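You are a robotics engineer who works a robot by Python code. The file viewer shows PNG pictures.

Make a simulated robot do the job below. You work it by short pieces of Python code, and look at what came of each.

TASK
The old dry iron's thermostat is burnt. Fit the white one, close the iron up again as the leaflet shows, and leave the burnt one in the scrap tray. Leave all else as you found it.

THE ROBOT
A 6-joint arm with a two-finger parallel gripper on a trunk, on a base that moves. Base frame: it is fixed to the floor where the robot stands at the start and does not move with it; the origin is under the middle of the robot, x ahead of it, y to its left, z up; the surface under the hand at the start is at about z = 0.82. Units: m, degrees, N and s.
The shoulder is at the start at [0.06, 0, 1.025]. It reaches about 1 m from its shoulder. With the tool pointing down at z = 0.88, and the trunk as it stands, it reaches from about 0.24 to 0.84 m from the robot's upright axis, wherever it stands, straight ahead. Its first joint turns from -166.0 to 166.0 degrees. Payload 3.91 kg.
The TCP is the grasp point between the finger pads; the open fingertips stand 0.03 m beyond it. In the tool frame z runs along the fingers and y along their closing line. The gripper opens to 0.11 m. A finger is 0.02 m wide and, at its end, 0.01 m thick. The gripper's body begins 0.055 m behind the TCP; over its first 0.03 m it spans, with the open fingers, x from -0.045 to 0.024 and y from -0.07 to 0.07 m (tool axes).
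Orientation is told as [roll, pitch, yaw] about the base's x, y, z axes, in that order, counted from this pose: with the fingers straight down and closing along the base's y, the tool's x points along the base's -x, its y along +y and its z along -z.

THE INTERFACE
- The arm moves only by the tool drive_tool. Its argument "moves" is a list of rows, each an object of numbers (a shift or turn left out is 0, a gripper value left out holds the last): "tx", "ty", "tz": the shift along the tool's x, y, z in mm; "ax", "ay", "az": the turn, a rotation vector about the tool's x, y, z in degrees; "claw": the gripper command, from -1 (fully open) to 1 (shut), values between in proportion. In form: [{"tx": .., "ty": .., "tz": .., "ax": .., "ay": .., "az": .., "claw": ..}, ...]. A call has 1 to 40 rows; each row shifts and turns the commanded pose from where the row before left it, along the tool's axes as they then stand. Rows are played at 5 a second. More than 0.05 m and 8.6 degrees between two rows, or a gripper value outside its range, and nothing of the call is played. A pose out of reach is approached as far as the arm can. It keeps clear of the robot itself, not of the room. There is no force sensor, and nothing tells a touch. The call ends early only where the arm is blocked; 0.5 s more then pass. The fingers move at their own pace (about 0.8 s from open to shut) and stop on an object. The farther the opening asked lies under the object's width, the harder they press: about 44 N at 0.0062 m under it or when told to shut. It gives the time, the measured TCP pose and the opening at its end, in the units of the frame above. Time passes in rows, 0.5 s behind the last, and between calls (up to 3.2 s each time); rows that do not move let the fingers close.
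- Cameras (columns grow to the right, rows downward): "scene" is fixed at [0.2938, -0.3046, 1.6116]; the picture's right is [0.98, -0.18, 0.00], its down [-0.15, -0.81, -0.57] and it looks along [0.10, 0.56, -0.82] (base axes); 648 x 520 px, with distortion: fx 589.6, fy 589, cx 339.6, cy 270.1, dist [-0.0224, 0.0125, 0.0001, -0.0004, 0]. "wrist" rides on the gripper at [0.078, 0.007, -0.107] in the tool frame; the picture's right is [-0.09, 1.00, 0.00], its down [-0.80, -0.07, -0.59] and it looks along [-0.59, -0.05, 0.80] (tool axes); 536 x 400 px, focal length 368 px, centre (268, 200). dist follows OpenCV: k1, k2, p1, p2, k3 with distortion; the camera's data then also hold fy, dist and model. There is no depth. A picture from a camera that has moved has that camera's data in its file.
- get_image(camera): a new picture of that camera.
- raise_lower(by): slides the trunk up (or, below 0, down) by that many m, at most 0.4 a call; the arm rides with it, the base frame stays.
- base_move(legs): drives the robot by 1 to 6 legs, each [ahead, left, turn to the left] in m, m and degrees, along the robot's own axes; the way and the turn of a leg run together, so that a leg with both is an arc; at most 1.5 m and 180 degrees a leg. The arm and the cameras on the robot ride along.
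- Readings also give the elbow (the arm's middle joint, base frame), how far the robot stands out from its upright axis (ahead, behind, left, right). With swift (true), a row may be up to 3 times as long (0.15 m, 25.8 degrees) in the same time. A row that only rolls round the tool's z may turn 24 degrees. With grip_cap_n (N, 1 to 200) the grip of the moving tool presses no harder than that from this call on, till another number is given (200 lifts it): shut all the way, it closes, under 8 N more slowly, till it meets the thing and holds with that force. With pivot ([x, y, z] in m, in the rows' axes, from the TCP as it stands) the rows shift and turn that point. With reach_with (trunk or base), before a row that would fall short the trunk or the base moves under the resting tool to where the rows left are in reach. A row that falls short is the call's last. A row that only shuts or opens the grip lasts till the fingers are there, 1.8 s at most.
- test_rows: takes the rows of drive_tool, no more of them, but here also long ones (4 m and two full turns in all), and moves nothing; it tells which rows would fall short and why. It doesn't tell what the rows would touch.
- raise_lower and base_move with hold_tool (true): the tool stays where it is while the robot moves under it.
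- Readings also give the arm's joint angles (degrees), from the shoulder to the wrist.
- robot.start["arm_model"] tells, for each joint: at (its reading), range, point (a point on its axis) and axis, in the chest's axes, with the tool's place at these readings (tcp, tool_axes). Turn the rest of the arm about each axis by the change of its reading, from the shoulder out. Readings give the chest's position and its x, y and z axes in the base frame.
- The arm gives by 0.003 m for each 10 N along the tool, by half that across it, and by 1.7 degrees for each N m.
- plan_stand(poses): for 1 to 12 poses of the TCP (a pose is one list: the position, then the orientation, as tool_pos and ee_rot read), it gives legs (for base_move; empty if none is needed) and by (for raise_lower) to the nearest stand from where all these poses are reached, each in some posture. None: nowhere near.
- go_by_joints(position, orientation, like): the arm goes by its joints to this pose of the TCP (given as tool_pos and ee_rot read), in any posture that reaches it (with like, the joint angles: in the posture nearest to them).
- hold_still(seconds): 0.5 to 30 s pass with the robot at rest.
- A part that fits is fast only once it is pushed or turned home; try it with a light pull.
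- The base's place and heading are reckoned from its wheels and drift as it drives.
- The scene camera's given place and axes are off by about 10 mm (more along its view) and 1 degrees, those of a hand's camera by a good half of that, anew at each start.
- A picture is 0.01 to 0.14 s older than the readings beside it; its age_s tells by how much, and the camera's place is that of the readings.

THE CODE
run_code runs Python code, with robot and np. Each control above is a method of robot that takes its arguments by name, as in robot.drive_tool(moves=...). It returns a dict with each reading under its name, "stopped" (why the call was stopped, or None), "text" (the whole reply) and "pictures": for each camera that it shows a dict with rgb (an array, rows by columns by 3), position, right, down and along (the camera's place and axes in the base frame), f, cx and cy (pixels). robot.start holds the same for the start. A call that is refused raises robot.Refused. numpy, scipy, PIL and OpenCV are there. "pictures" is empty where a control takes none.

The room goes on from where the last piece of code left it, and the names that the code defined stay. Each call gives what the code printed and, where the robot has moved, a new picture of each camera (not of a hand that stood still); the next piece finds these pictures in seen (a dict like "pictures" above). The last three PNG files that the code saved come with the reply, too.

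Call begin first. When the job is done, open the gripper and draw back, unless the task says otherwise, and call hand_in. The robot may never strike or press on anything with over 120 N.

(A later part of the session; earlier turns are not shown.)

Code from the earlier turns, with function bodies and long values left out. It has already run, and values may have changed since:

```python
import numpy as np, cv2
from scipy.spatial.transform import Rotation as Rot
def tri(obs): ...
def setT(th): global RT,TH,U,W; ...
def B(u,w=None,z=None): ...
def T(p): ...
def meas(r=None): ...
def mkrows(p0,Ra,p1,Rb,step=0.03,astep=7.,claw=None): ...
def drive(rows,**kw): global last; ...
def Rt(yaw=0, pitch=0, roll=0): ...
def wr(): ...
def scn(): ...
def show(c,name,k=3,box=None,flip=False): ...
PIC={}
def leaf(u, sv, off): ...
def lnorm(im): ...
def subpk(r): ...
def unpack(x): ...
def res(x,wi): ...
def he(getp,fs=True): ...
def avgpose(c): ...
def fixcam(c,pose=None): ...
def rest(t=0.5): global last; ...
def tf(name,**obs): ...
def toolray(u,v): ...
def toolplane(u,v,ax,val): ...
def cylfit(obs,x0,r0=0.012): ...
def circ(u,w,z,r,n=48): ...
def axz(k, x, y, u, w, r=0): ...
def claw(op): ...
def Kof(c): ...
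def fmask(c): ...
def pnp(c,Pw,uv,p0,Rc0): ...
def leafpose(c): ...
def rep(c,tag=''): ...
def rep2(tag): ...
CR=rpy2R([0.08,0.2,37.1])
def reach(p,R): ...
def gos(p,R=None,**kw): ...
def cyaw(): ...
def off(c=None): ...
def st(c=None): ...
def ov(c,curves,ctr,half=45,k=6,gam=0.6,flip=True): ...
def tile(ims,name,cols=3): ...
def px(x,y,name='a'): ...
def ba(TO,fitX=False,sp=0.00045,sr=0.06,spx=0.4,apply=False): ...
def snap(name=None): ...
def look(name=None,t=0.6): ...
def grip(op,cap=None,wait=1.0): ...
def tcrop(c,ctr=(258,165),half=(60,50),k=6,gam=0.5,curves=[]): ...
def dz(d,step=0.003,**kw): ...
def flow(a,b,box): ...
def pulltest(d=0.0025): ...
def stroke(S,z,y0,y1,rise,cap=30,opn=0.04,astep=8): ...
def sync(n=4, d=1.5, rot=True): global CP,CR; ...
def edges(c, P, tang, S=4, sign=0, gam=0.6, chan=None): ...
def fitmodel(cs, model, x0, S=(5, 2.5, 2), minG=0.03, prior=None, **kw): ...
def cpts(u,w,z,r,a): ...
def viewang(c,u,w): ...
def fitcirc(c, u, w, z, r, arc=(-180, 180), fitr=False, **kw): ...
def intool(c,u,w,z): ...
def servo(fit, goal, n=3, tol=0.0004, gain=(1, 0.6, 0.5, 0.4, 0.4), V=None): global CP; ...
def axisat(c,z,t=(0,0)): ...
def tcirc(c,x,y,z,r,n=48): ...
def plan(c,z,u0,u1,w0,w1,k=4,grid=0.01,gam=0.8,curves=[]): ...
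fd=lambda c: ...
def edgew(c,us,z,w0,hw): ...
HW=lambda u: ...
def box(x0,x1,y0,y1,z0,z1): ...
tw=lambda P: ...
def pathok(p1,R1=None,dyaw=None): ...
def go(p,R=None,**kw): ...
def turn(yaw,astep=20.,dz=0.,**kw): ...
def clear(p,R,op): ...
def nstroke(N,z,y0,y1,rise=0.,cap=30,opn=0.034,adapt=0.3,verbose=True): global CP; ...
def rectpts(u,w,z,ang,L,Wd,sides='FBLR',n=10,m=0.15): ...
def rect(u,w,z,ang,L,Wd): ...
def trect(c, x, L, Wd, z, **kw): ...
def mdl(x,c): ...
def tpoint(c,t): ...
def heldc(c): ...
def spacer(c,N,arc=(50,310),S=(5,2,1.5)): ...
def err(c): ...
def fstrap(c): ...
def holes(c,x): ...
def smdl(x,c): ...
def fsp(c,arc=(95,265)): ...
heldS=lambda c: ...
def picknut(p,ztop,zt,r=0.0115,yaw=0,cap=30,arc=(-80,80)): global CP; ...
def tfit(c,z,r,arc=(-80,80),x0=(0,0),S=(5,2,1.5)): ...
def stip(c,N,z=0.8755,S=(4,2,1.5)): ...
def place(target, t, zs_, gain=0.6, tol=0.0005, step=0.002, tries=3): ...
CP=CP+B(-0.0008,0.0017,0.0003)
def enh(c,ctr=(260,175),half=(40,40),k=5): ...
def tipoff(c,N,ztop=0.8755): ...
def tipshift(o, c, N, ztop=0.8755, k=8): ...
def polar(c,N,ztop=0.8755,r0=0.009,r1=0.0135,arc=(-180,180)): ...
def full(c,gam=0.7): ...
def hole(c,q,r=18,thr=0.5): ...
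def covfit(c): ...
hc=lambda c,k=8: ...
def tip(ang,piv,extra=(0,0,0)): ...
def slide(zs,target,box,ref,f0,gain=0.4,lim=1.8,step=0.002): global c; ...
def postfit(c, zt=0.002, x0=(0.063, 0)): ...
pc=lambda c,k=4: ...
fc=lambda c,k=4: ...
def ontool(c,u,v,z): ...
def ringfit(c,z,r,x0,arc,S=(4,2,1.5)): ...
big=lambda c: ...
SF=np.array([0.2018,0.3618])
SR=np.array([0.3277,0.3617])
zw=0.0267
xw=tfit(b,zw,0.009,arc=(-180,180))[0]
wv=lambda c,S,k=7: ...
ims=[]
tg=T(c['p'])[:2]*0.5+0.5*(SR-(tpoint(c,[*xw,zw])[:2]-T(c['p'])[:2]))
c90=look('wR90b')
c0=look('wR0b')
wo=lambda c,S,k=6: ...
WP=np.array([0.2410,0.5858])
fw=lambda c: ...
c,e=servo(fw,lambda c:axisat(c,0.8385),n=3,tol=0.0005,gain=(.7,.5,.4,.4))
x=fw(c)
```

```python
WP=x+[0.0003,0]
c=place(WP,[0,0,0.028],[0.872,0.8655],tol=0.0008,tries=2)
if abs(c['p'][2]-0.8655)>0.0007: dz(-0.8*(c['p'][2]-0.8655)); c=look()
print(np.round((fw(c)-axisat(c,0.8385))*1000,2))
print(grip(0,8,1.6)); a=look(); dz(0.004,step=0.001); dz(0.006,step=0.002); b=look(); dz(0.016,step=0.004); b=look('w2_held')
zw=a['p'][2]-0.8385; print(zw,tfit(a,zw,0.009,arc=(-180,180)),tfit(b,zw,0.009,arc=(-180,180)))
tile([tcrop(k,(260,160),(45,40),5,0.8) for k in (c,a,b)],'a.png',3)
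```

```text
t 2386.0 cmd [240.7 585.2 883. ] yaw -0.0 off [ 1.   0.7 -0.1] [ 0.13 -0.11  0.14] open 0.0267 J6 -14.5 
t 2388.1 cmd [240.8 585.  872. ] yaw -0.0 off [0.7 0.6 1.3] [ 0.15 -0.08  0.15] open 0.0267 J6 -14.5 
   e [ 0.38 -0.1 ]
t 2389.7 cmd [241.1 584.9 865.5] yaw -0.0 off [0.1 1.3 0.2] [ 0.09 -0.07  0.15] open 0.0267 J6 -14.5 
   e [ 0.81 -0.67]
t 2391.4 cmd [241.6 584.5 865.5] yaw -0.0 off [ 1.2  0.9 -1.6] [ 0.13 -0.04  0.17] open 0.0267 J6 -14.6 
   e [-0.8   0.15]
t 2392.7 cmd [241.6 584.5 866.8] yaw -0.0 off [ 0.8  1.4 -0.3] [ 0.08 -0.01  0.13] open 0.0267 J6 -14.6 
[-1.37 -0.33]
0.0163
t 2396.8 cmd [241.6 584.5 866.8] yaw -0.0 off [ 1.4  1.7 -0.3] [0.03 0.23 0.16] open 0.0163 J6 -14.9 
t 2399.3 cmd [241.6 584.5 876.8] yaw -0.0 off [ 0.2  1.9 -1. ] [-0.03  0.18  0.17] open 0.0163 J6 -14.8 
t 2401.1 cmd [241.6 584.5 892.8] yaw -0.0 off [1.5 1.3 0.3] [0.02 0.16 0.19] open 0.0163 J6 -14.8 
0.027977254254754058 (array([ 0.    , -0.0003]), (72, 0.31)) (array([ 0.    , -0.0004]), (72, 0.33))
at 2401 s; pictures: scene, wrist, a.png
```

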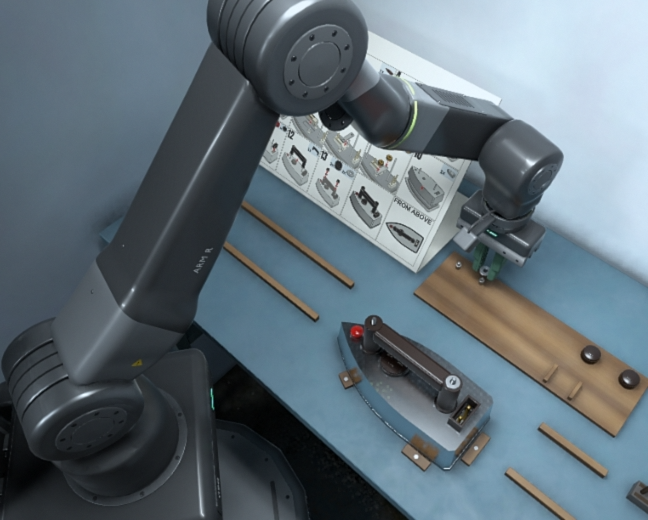

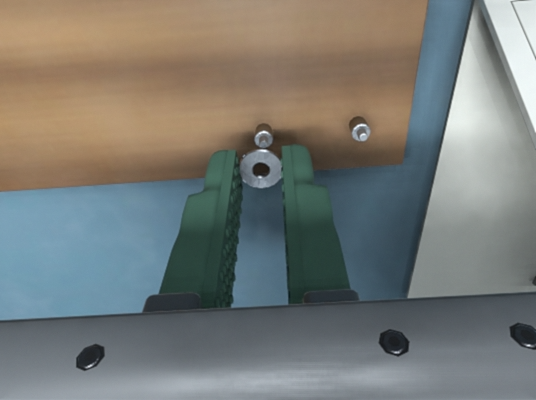

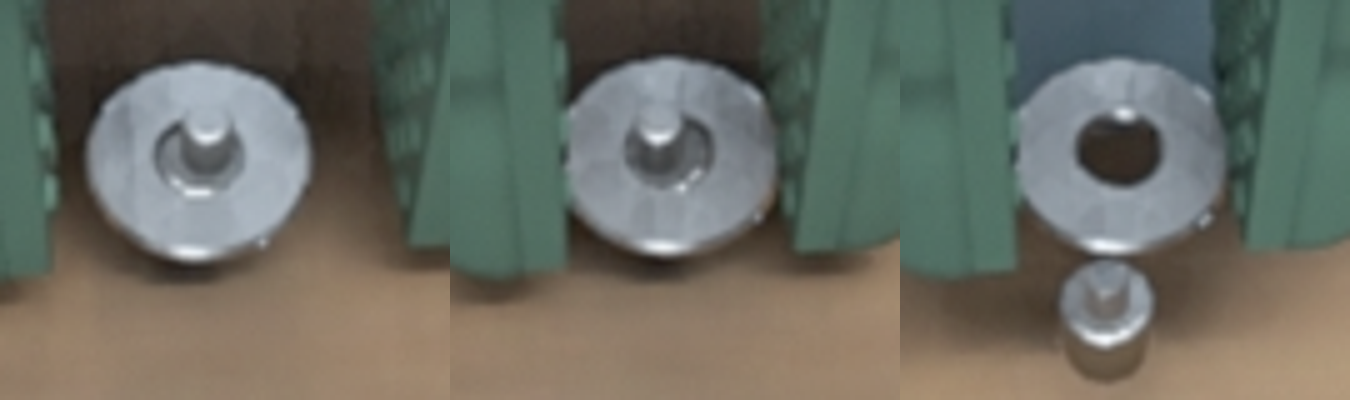

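```python
zw=0.028; xw=tfit(b,zw,0.009,arc=(-180,180))[0]
gos(np.r_[CP[:2],0.96],step=0.012); gos(B(0.25,0.48,1.012),step=0.015); turn(90,astep=12); gos(B(*SF,1.012),step=0.015); gos(B(*SF,1.003),step=0.003)
c=place(SF,[*xw,zw],[0.997,0.992],tol=0.0007,tries=2)
print(tfit(c,zw,0.009,arc=(-180,180)))
tile([wv(c,SF)],'a.png',1)
```

```text
t 2411.2 cmd [ 201.8  361.8 1003. ] yaw 90.0 off [ 2.3  1.7 -0.4] [0.13 0.11 0.01] open 0.0163 J6 -107.5 
t 2412.9 cmd [200.5 360.5 997. ] yaw 90.0 off [ 2.6  1.9 -0.2] [0.1  0.12 0.02] open 0.0163 J6 -107.4 
   e [-1.23 -1.02]
t 2414.6 cmd [199.7 359.9 992. ] yaw 90.0 off [ 2.1  1.5 -1.6] [ 0.12  0.16 -0.01] open 0.0163 J6 -107.4 
   e [ 0.08 -0.06]
(array([ 0.0006, -0.0006]), (71, 0.32))
at 2415 s; pictures: scene, wrist, a.png
```

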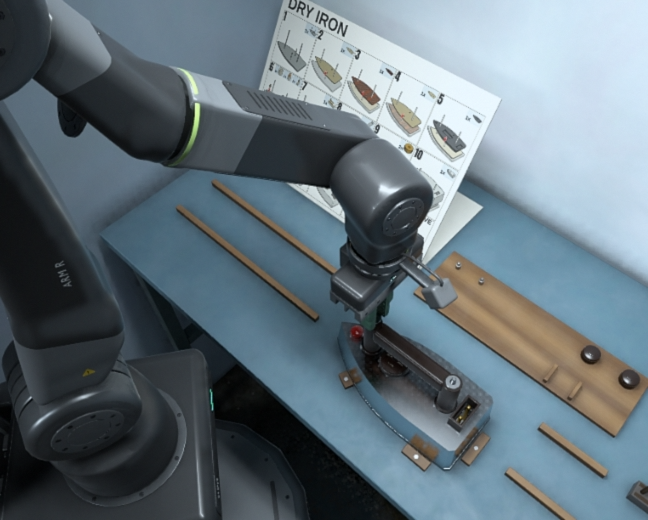

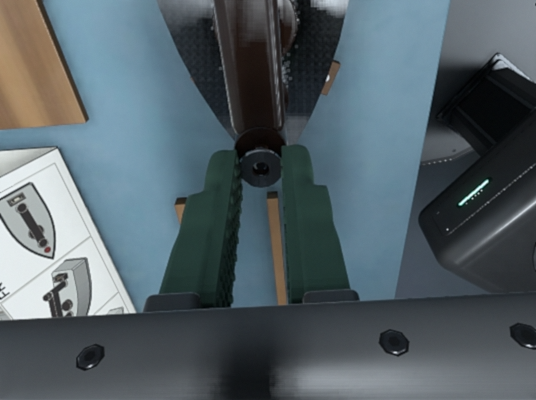

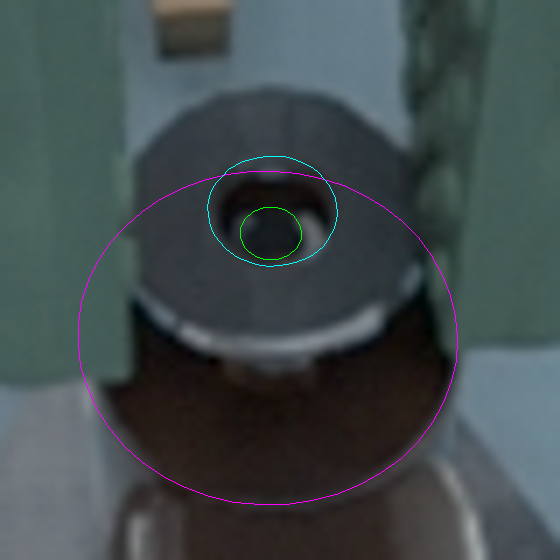

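```python
ims=[]; tg=T(c['p'])[:2]+[-0.0002,0]
for z in (0.9895,0.9865,0.983):
    e=tg-T(c['p'])[:2]; gos(CP+B(*(0.4*e),0)+[0,0,z-CP[2]],step=0.001); c=look(); ims.append(wv(c,SF,6))
tile(ims,'a.png',3)
```

```text
t 2416.1 cmd [199.7 359.9 989.5] yaw 90.0 off [ 1.8  0.8 -0.4] [ 0.1   0.1  -0.03] open 0.0163 J6 -107.3 
t 2417.6 cmd [199.7 360.2 986.5] yaw 90.0 off [2.  0.8 0.1] [ 0.04  0.12 -0.  ] open 0.0163 J6 -107.3 
t 2419.4 cmd [199.7 360.4 983. ] yaw 90.0 off [ 2.5  1.6 -0.7] [ 0.12  0.13 -0.02] open 0.0163 J6 -107.3
at 2419 s; pictures: scene, wrist, a.png
```

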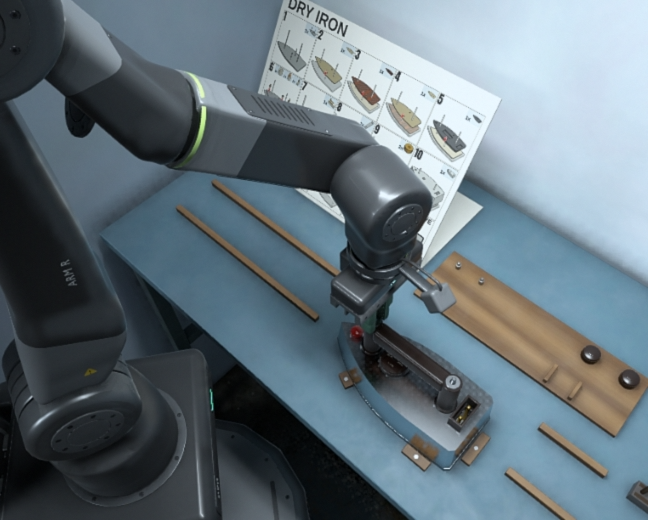

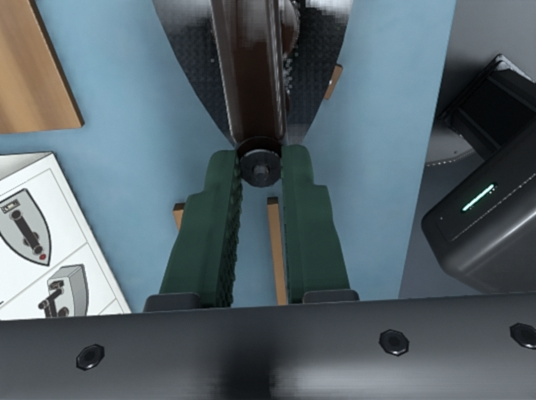

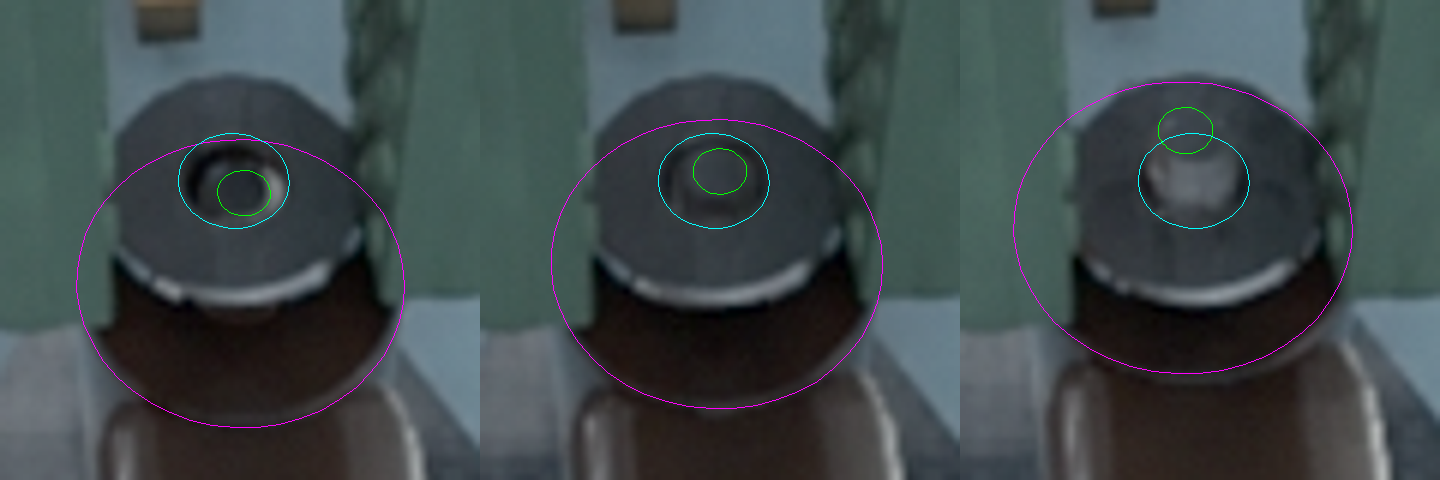

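```python
gos(np.r_[CP[:2],0.9798],step=0.001); c=look(); i0=wv(c,SF,5)
grip(0.03,8,1.0); dz(0.006,step=0.002); gos(np.r_[CP[:2],1.001],step=0.004); grip(0.042,8,0.5); turn(0); sync(3); gos(B(*SF,1.001),Rt(0)); c0=look('wF0b'); turn(-90); c90=look('wF-90b')
tile([wo(PIC['wF0'],SF),wo(PIC['wF-90'],SF),i0,wo(c0,SF),wo(c90,SF)],'a.png',3)
```

```text
t 2421.1 cmd [199.7 360.4 979.8] yaw 90.0 off [ 1.2  1.9 -1.7] [ 0.1   0.06 -0.  ] open 0.0163 J6 -107.3 
  sync [ 1.   0.5 -1.4] sd [0.2 0.5 0.3] [0.35 0.22 0.  ]
t 2432.2 cmd [ 201.8  361.8 1001. ] yaw -0.0 off [ 0.4  1.  -0.3] [-0.07 -0.07  0.02] open 0.0423 J6 -17.1 
t 2434.3 cmd [ 201.8  361.8 1001. ] yaw -90.0 off [ 0.4  1.  -0.7] [0.19 0.01 0.06] open 0.0423 J6 72.6
at 2434 s; pictures: scene, wrist, a.png
```

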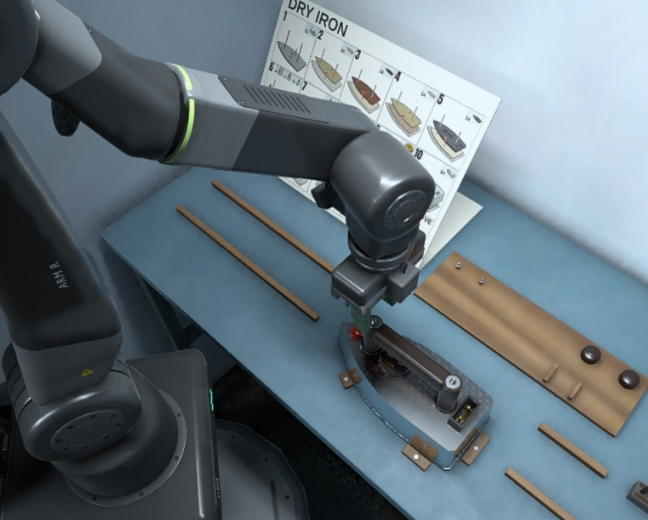

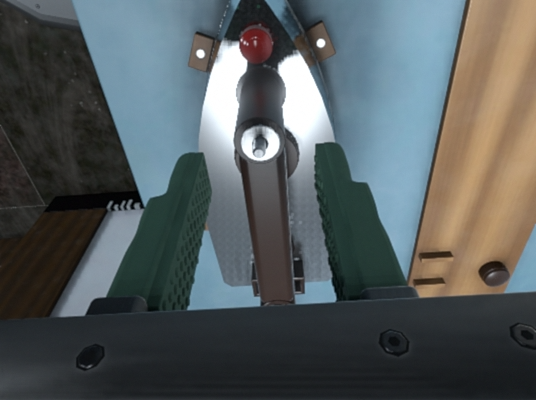

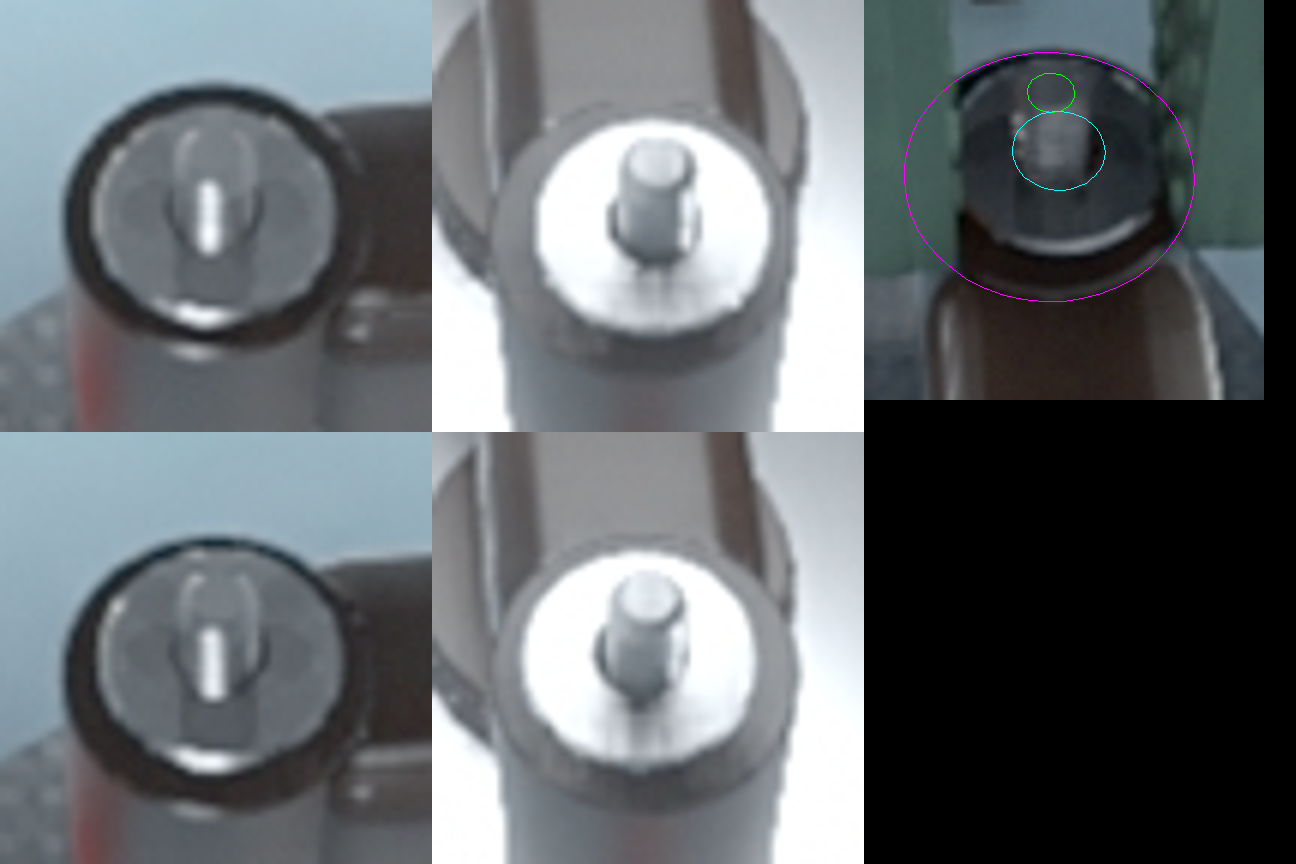

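```python
turn(0); pF=np.array([0.434,0.585]); gos(B(*SF,1.008),step=0.004); gos(B(0.32,0.49,1.0),step=0.025); gos(B(*pF,0.97),step=0.025); gos(B(*pF,0.895),step=0.015); gos(B(*pF,0.888),step=0.003); sync(3); gos(B(*pF,0.882),Rt(0),step=0.003); c=look()
cvs=lambda p,z0:[circ(*p,z0,0.0128),circ(*p,z0+0.011,0.0128),circ(*p,z0+0.0155,0.0115)]
o=PIC['capF_up']
tile([ov(c,cvs(pF,0.828),(260,160),(50,50),6,0.5),ov(o,cvs(T(o['p'])[:2],o['p'][2]-0.0305),(260,160),(50,50),6,0.5)],'a.png',2)
```

```text
sync [0.3 0.9 0.5] sd [0.3 0.3 0.4] [ 0.02 -0.09  0.04]
t 2447.3 cmd [434. 585. 882.] yaw -0.0 off [-1.  -0.2  0.1] [ 0.05 -0.13  0.05] open 0.0423 J6 -30.9
at 2447 s; pictures: scene, wrist, a.png
```

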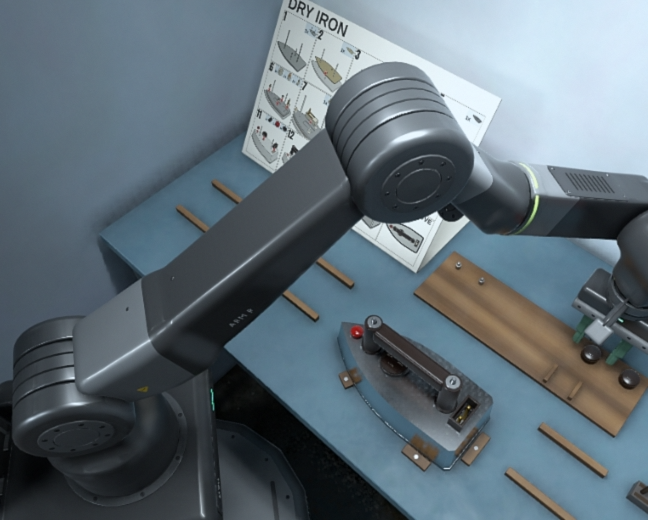

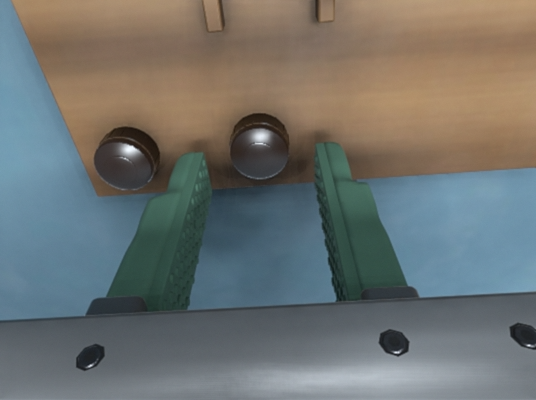

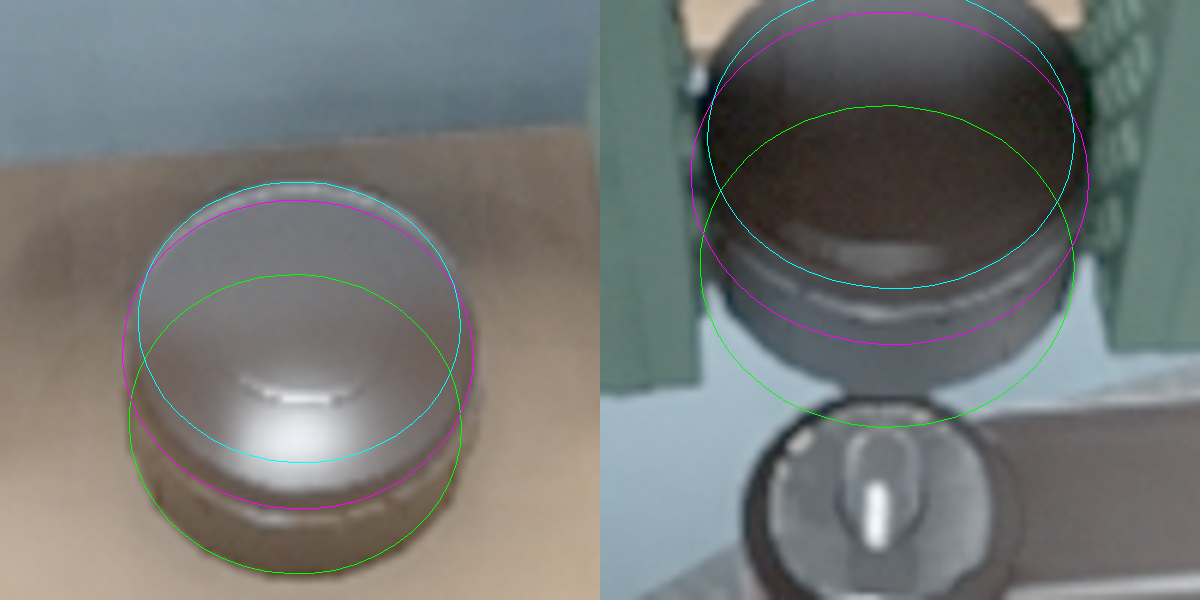

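```python
def capfit(c,p,z0):
    a0=viewang(c,*p); an=a0+np.radians(np.arange(115,246,5.)); af=a0+np.radians(np.arange(-50,51,5.))
    def m(x,c):
        P1,T1=cpts(x[0],x[1],z0+0.0003,0.0129,an); P2,T2=cpts(x[0],x[1],z0+0.0155,0.0115,af); return np.r_[P1,P2],np.r_[T1,T2]
    return fitmodel([c],m,list(p),S=(4,2,1.5))
def pickcap(p):
    global CP
    f=lambda c:capfit(c,p,0.828)[0]
    c,e=servo(f,lambda c:axisat(c,0.835),n=2,tol=0.0006,gain=(.7,.5,.4)); x=f(c); print(x,capfit(c,p,0.828)[1]); im=ov(c,cvs(x,0.828),(260,160),(48,50),5,0.6)
    c=place(x,[0,0,0.025],[0.868,0.8597],tol=0.0008,tries=2)
    if abs(c['p'][2]-0.8597)>0.0008: dz(-0.8*(c['p'][2]-0.8597)); c=look()
    print('grip',grip(0,30,1.3)); a=look(); dz(0.025,step=0.004); b=look()
    return im,a,b
im,a,b=pickcap(pF); zc=a['p'][2]-0.828; print(zc)
def capt(c,zc):
    a_=np.radians(np.arange(-55,56,5.))
    def m(x,c): return c['p']+np.c_[x[0]+0.0129*np.cos(a_),x[1]+0.0129*np.sin(a_),np.full(len(a_),zc-0.0003)]@c['R'].T,np.c_[-np.sin(a_),np.cos(a_),0*a_]@c['R'].T
    return fitmodel([c],m,(0,0),S=(4,2,1.5))
print(capt(a,zc),capt(b,zc))
tile([im,ov(a,cvs(T(a['p'])[:2],0.828),(260,175),(48,50),5,0.6),ov(b,cvs(T(b['p'])[:2],b['p'][2]-zc),(260,175),(48,50),5,0.6)],'a.png',3)
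```

```text
err [ 1.36 -0.32] z 882.1
  err [ 0.58 -0.22] z 882.0
[0.4361 0.5855] (48, 0.26)
t 2450.0 cmd [435.  584.8 882. ] yaw -0.0 off [0.6 0.9 0. ] [ 0.08 -0.09  0.02] open 0.0423 J6 -31.0 
t 2452.4 cmd [435.3 584.7 868. ] yaw -0.0 off [-0.8  1.6 -0.1] [ 0.03 -0.05  0.03] open 0.0423 J6 -30.9 
   e [ 1.58 -0.8 ]
t 2454.4 cmd [436.2 584.2 859.7] yaw -0.0 off [-0.4 -0.6 -0.9] [-0.01 -0.06  0.03] open 0.0423 J6 -31.1 
   e [0.24 1.98]
t 2456.2 cmd [436.4 585.4 859.7] yaw -0.0 off [-0.4  0.2 -0.8] [ 0.05 -0.06  0.07] open 0.0423 J6 -31.0 
   e [ 0.12 -0.1 ]
t 2457.2 cmd [436.4 585.4 860.4] yaw -0.0 off [-0.1  1.5 -1.1] [ 0.03 -0.11 -0.  ] open 0.0423 J6 -31.0 
grip 0.0247
t 2461.0 cmd [436.4 585.4 860.4] yaw -0.0 off [-0.6  1.5 -0.9] [-0.21  0.02  0.06] open 0.0247 J6 -31.0 
t 2463.3 cmd [436.4 585.4 885.4] yaw -0.0 off [0.7 1.4 0.3] [-0.22 -0.02  0.08] open 0.0247 J6 -31.1 
0.03149444936267265
(array([ 0.0011, -0.0005]), (23, 0.05)) (array([ 0.0012, -0.0004]), (20, 0.1))
at 2463 s; pictures: scene, wrist, a.png
```

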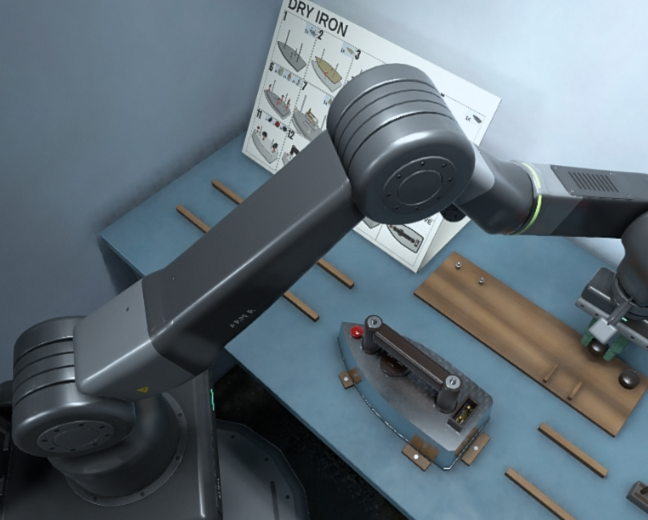

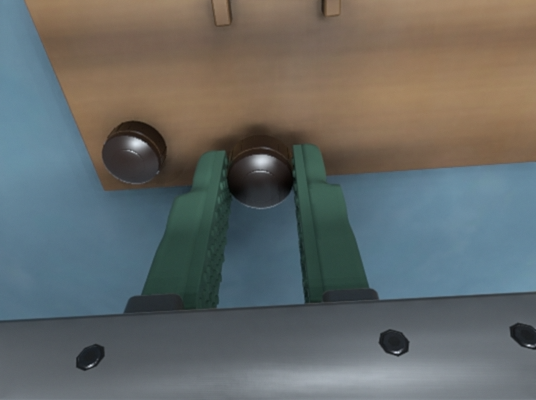

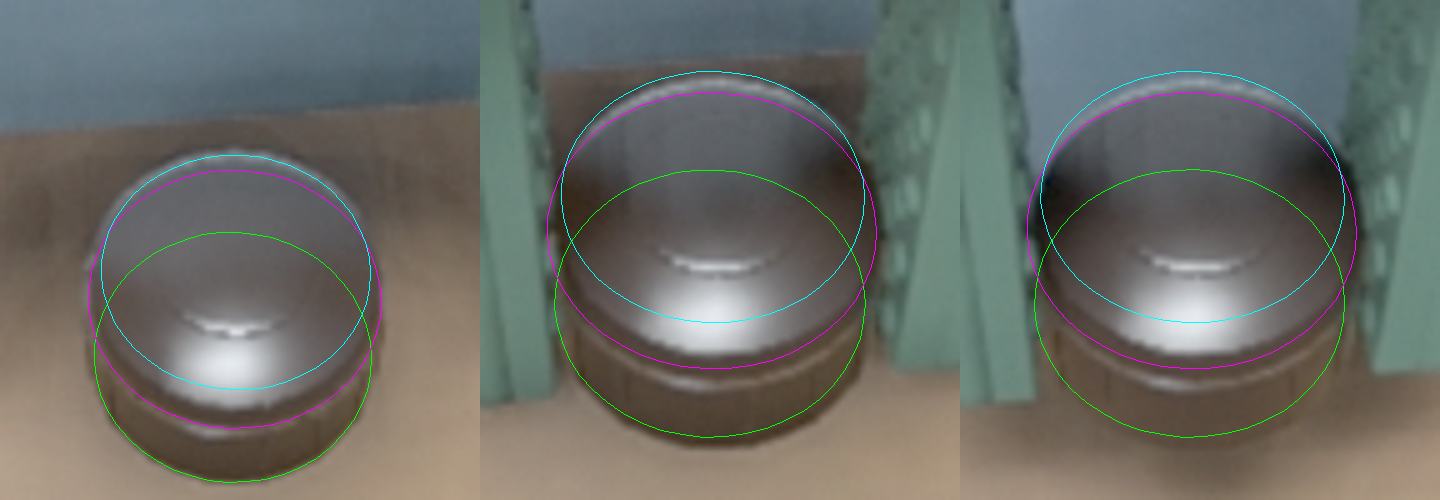

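```python
xc=np.array([0.0009,-0.0004]); zc=0.0315
gos(np.r_[CP[:2],0.96],step=0.015); gos(B(0.28,0.47,1.015),step=0.02); turn(90,astep=12); gos(B(*SF,1.015),step=0.015); gos(B(*SF,1.006),step=0.003)
c=place(SF,[*xc,zc],[1.000,0.995],tol=0.0006,tries=3)
cv=lambda c,S,k=6:ov(c,[circ(*S,0.950,0.009),circ(*S,0.9485,0.0118),circ(*tpoint(c,[*xc,zc]),0.0129)],(260,160),(45,50),k,0.5)
tile([cv(c,SF)],'a.png',1)
```

```text
t 2473.4 cmd [ 201.8  361.8 1006. ] yaw 90.0 off [-0.6 -0.8 -1. ] [ 0.02 -0.14  0.11] open 0.0247 J6 -107.1 
t 2475.2 cmd [ 201.6  362.  1000. ] yaw 90.0 off [-0.9  0.6 -0.8] [-0.   -0.13  0.07] open 0.0247 J6 -107.0 
   e [ 0.2  -1.22]
t 2476.6 cmd [201.7 361.3 995. ] yaw 90.0 off [ 0.1  1.1 -0. ] [-0.01 -0.13  0.07] open 0.0247 J6 -107.0 
   e [-0.95 -0.98]
t 2478.3 cmd [201.1 360.7 995. ] yaw 90.0 off [ 1.5  0.5 -0.1] [ 0.01 -0.18  0.1 ] open 0.0247 J6 -107.1 
   e [-1.83  0.23]
t 2479.9 cmd [200.  360.8 995. ] yaw 90.0 off [-0.9 -0.2  0.5] [ 0.01 -0.11  0.09] open 0.0247 J6 -106.9 
   e [1.7 0.8]
t 2481.4 cmd [201.  361.3 995. ] yaw 90.0 off [0.5 1.2 0.2] [ 0.01 -0.15  0.1 ] open 0.0247 J6 -106.9 
   e [-0.74 -1.1 ]
at 2481 s; pictures: scene, wrist, a.png
```

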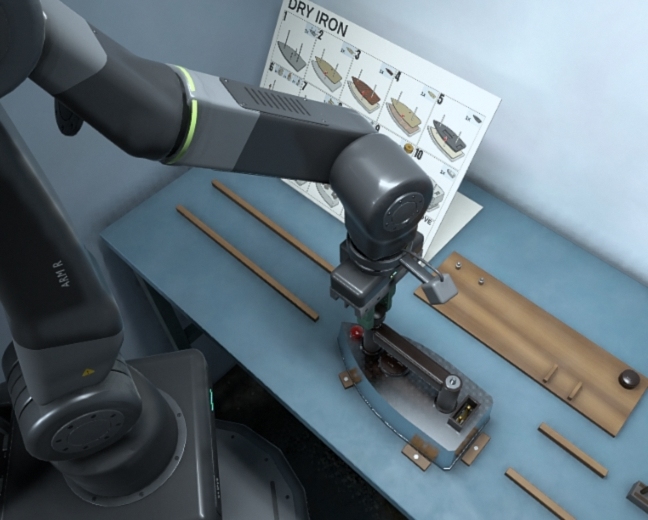

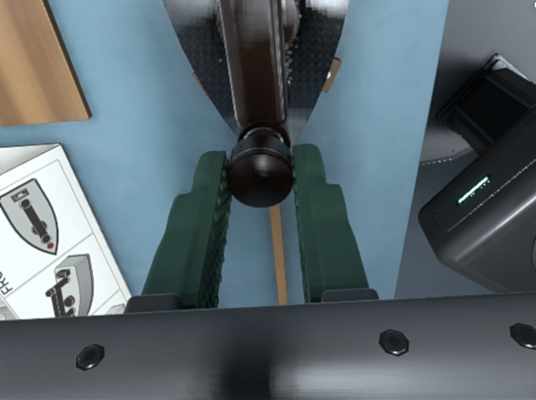

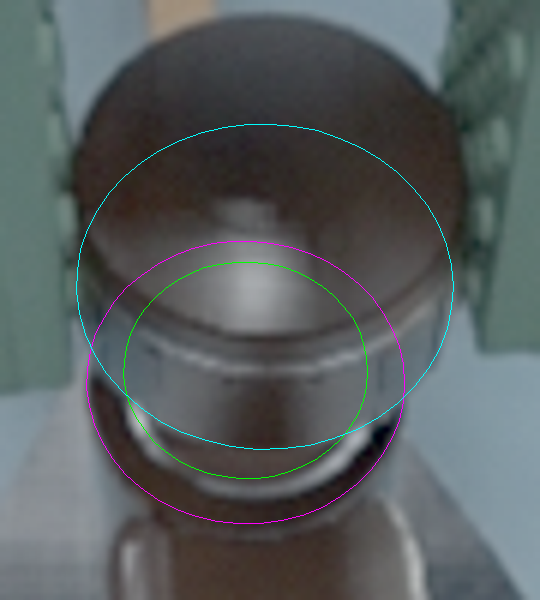

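```python
gos(CP+B(-0.0004,-0.0009,0)); c=look(); print('  e',np.round((SF-tpoint(c,[*xc,zc])[:2])*1000,2)); ims=[cv(c,SF,4)]
cref=c
for z in (0.9925,0.990,0.9875,0.9855):
    e=SF-tpoint(c,[*xc,zc])[:2]; gos(CP+B(*(0.4*e),0)+[0,0,z-CP[2]],step=0.001); c=look(); print('  e',np.round((SF-tpoint(c,[*xc,zc])[:2])*1000,2),flow(cref,c,(235,150,287,205))); ims.append(cv(c,SF,4))
    if off(c)[0][2]>1.8: print('held up'); break
tile(ims,'a.png',3)
```

```text
t 2482.6 cmd [200.6 360.4 995. ] yaw 90.0 off [-0.1  0.9  0.2] [ 0.04 -0.16  0.12] open 0.0247 J6 -107.0 
  e [0.33 0.08]
t 2484.1 cmd [200.8 360.4 992.5] yaw 90.0 off [-1.1  0.5 -1.1] [ 0.01 -0.17  0.09] open 0.0247 J6 -106.9 
  e [1.15 0.43] [-0.05  0.01  1.  ]
t 2485.5 cmd [201.2 360.6 990. ] yaw 90.0 off [ 0.6  0.5 -0.6] [ 0.03 -0.16  0.09] open 0.0247 J6 -107.0 
  e [-1.05  0.23] [-0.03  0.01  1.  ]
t 2486.9 cmd [200.8 360.7 987.5] yaw 90.0 off [ 0.2  0.6 -0.1] [ 0.05 -0.05  0.15] open 0.0247 J6 -107.2 
  e [-0.11  0.03] [-0.02  0.01  1.  ]
t 2488.4 cmd [200.8 360.7 985.5] yaw 90.0 off [-0.4  0.3 -1.2] [ 0.   -0.01  0.06] open 0.0247 J6 -107.2 
  e [0.52 0.41] [-0.01  0.37  0.99]
at 2488 s; pictures: scene, wrist, a.png
```

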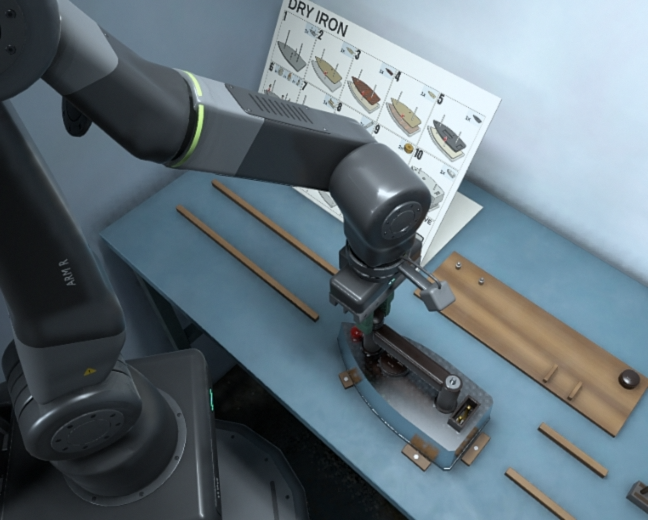

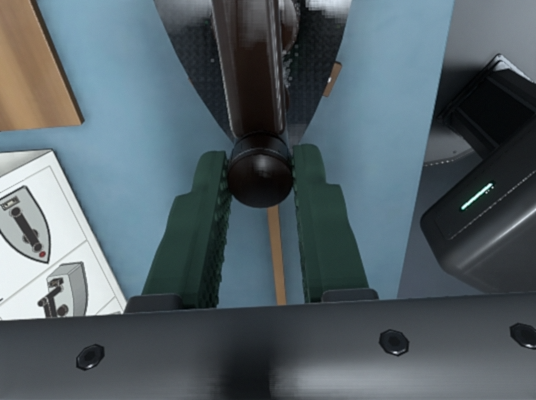

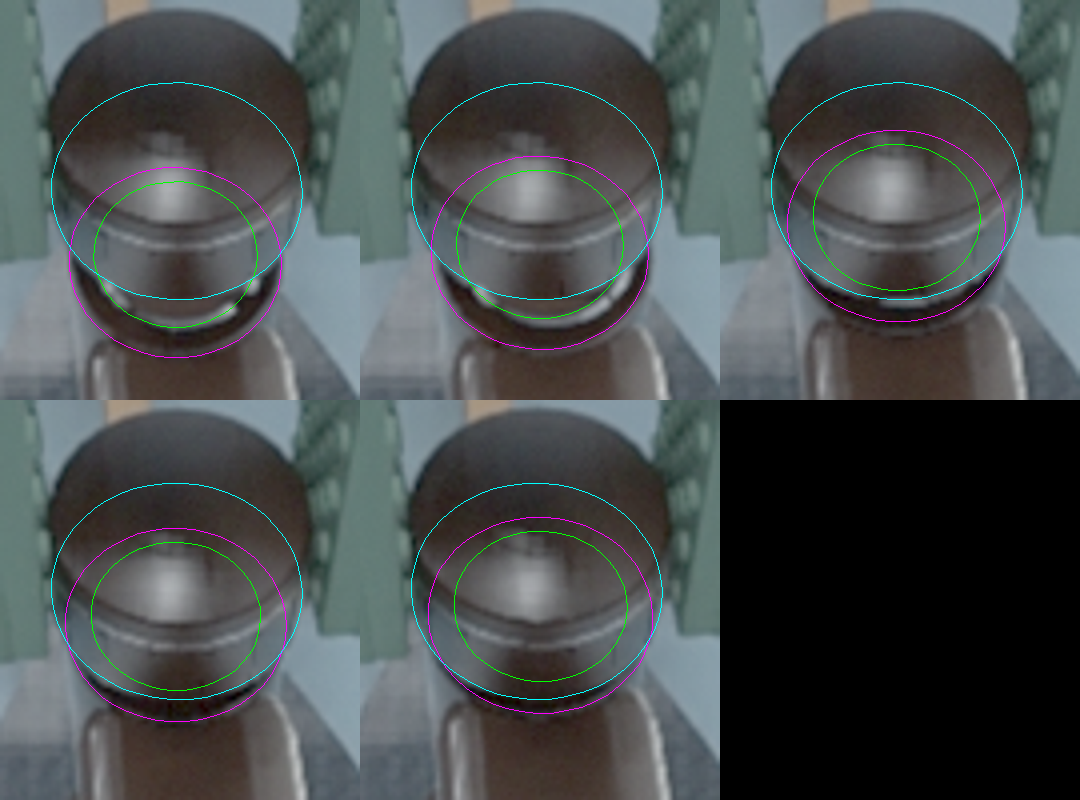

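```python
def turnpiv(yaw,t,dzz=0.):
    d=yaw-cyaw(); R2=CR@Rot.from_rotvec([0,0,-d],degrees=True).as_matrix(); t=np.array([t[0],t[1],0])
    return go(CP+CR@t-R2@t+[0,0,dzz],R2,astep=8)
dz(-0.0012); c=look(); turnpiv(45,xc,-0.0004); turnpiv(0,xc,-0.0004); c=look(); TOTF=90; ims=[cv(c,SF,4)]
xc=np.zeros(2)
a,b=nstroke(SF,0.9835,140,-20,rise=-0.001,cap=20,opn=0.038); TOTF+=160; ims+=[cv(a,SF,4),cv(b,SF,4)]
a0,a1=pulltest(0.003); ims+=[cv(a1,SF,4)]; dz(-0.002)
tile(ims,'a.png',4)
```

```text
t 2489.4 cmd [200.8 360.7 984.3] yaw 90.0 off [-0.4  0.3 -0. ] [-0.01 -0.04  0.06] open 0.0247 J6 -107.0 
t 2493.1 cmd [201.3 362.  983.5] yaw 0.0 off [0.3 1.3 1. ] [-0.03 -0.08 -0.06] open 0.0247 J6 -17.0 
  free [-0.3  1.1 -0.9] grip 0.0247 [202.  362.4 982.5] end [201.9 361.1 982.2] off [ 0.2 -1.   0. ] -0.29 0.0247
t 2505.7 cmd [201.7 362.1 982.2] yaw -20.0 off [ 0.2 -1.  -0.1] [-0.43  0.   -0.29] open 0.0247 J6 3.2 
t 2506.7 cmd [201.7 362.1 985.2] yaw -20.0 off [ 0.2 -1.  -2.9] [-0.43 -0.02 -0.3 ] open 0.0247 J6 3.3 
  pull: dz 0.1 of 3.0
at 2507 s; pictures: scene, wrist, a.png
```

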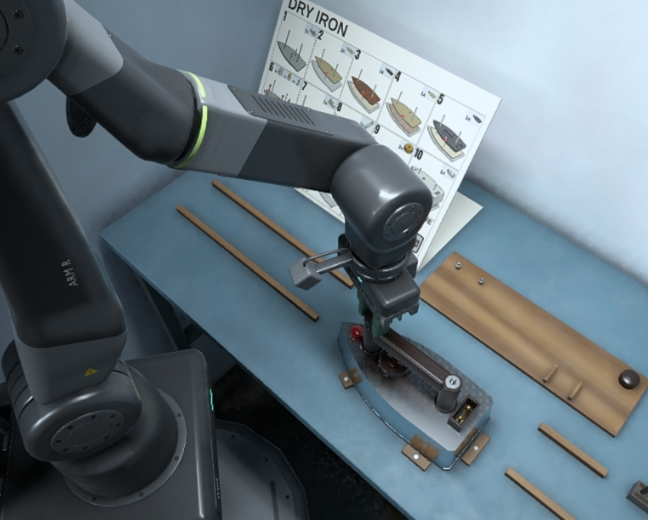

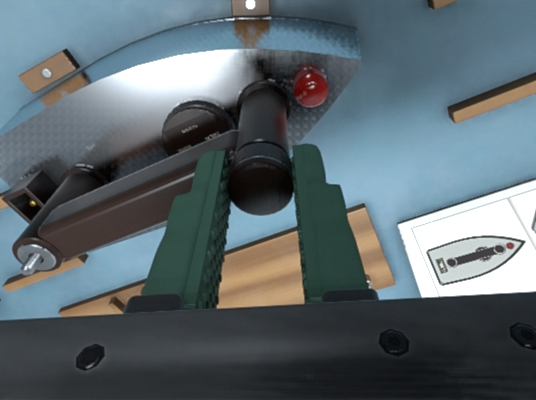

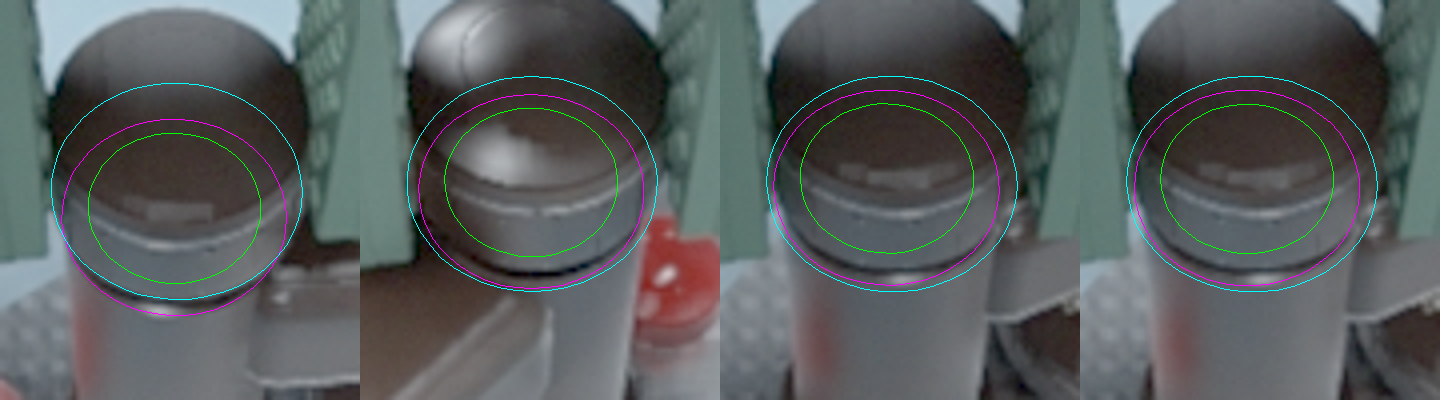

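```python
ims=[]
for i in range(4):
    a,b=nstroke(SF,0.9814+max(0,1450-TOTF)/360*0.0007,140,-150,rise=-0.0007,cap=20,opn=0.038); TOTF+=290; ims.append(cv(b,SF,4))
print(TOTF); tile(ims,'a.png',4)
```

```text
free [ 0.2  1.5 -2.4] grip 0.0251 [202.4 362.5 982. ] end [201.9 363.  981.4] off [ 0.   0.8 -0.9] -0.21 0.0251
  free [1.4 0.3 0.4] grip 0.0249 [202.5 362.1 983.6] end [202.1 362.  983.1] off [-0.1  0.1  0.6] 0.18 0.0246
  free [-0.1 -0.2  0.4] grip 0.025 [200.6 361.7 983.3] end [202.6 361.5 982.4] off [ 0.8 -0.3  0.4] -0.26 0.025
  free [-0.2 -0.2 -0.1] grip 0.0252 [201.9 361.9 982.6] end [201.2 363.1 981.9] off [-0.5  1.3  0.6] -0.18 0.0246
1410
at 2574 s; pictures: scene, wrist, a.png
```

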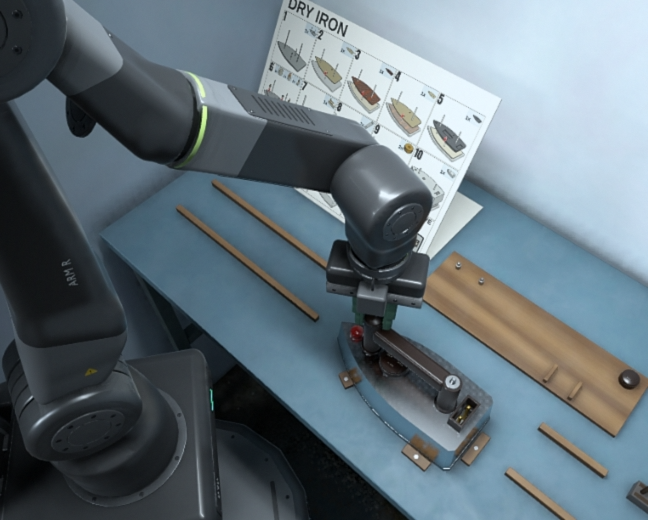

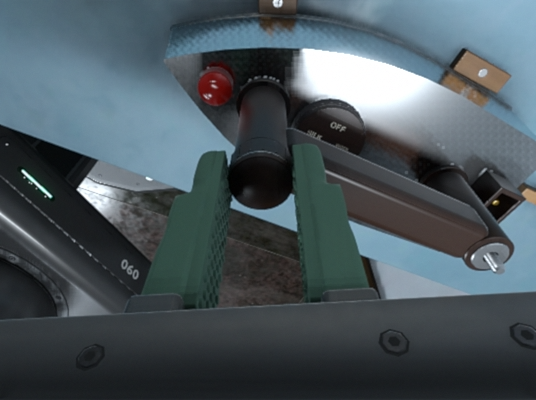

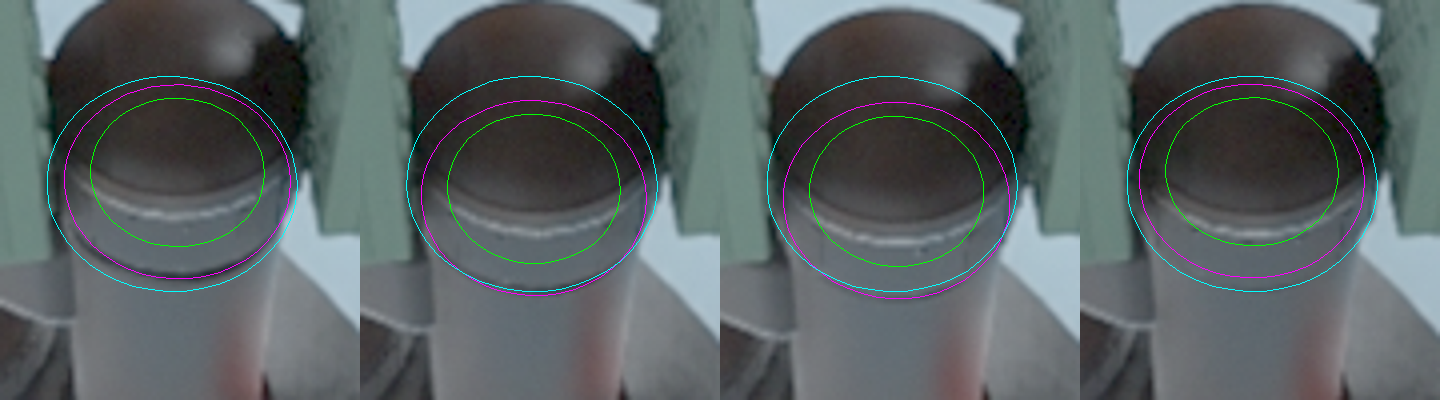

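```python
def snug(S,z,ys,cap,opn=0.038):
    grip(opn,cap,0.6); turn(ys[0],astep=16); gos(B(*S,z),Rt(ys[0])); rest(.5); c0=snap(); print('free',np.round(off(c0)[0],1),np.round(off(c0)[1][2],2)); print(grip(0,cap,0.8)); L=[]
    for y in ys[1:]:
        turn(y,astep=10); rest(0.5); c=snap(); L.append(round(float(off(c)[1][2]),2))
    print('lag',L,np.round(off(c)[0],1)); return c
c=snug(SF,0.9812,list(range(100,-101,-20)),30); TOTF+=200
```

```text
free [ 0.3 -0.7  2.1] -0.27
0.0251
lag [-0.35, -0.27, -0.05, -0.31, -0.29, -0.13, -0.35, -0.08, -0.11, -0.28] [ 0.8 -0.   1.8]
at 2597 s; pictures: scene, wrist
```

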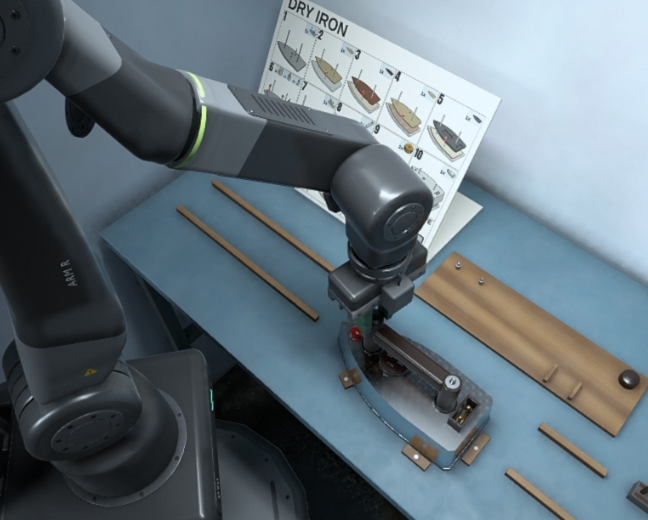

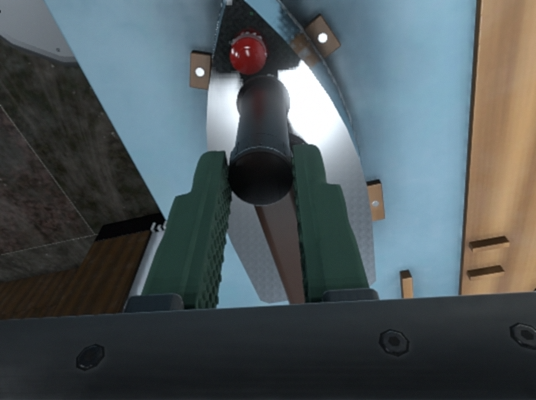

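```python
grip(0.0545,30,0.8); turn(-90); gos(B(*T(PIC['cf-90']['p'])),step=0.004); c1=look(); turn(0); c2=look()
wo2=lambda c,S,k=7:ov(c,[circ(*S,0.950,0.0129),circ(*S,0.9655,0.0115)],B(*S,0.955),(42,42),k,0.5)
tile([wo2(PIC['cf-90'],SF),wo2(PIC['cf0'],SF),wo2(c1,SF),wo2(c2,SF)],'a.png',2)
```

```text
t 2602.1 cmd [196.2 362.2 993.5] yaw -90.0 off [-0.6  0.5  1.6] [-0.09  0.03 -0.55] open 0.0539 J6 74.4 
t 2604.2 cmd [196.2 362.2 993.5] yaw -0.0 off [-0.7 -0.2  1.6] [-0.05 -0.13 -0.33] open 0.0539 J6 -15.8
at 2604 s; pictures: scene, wrist, a.png
```

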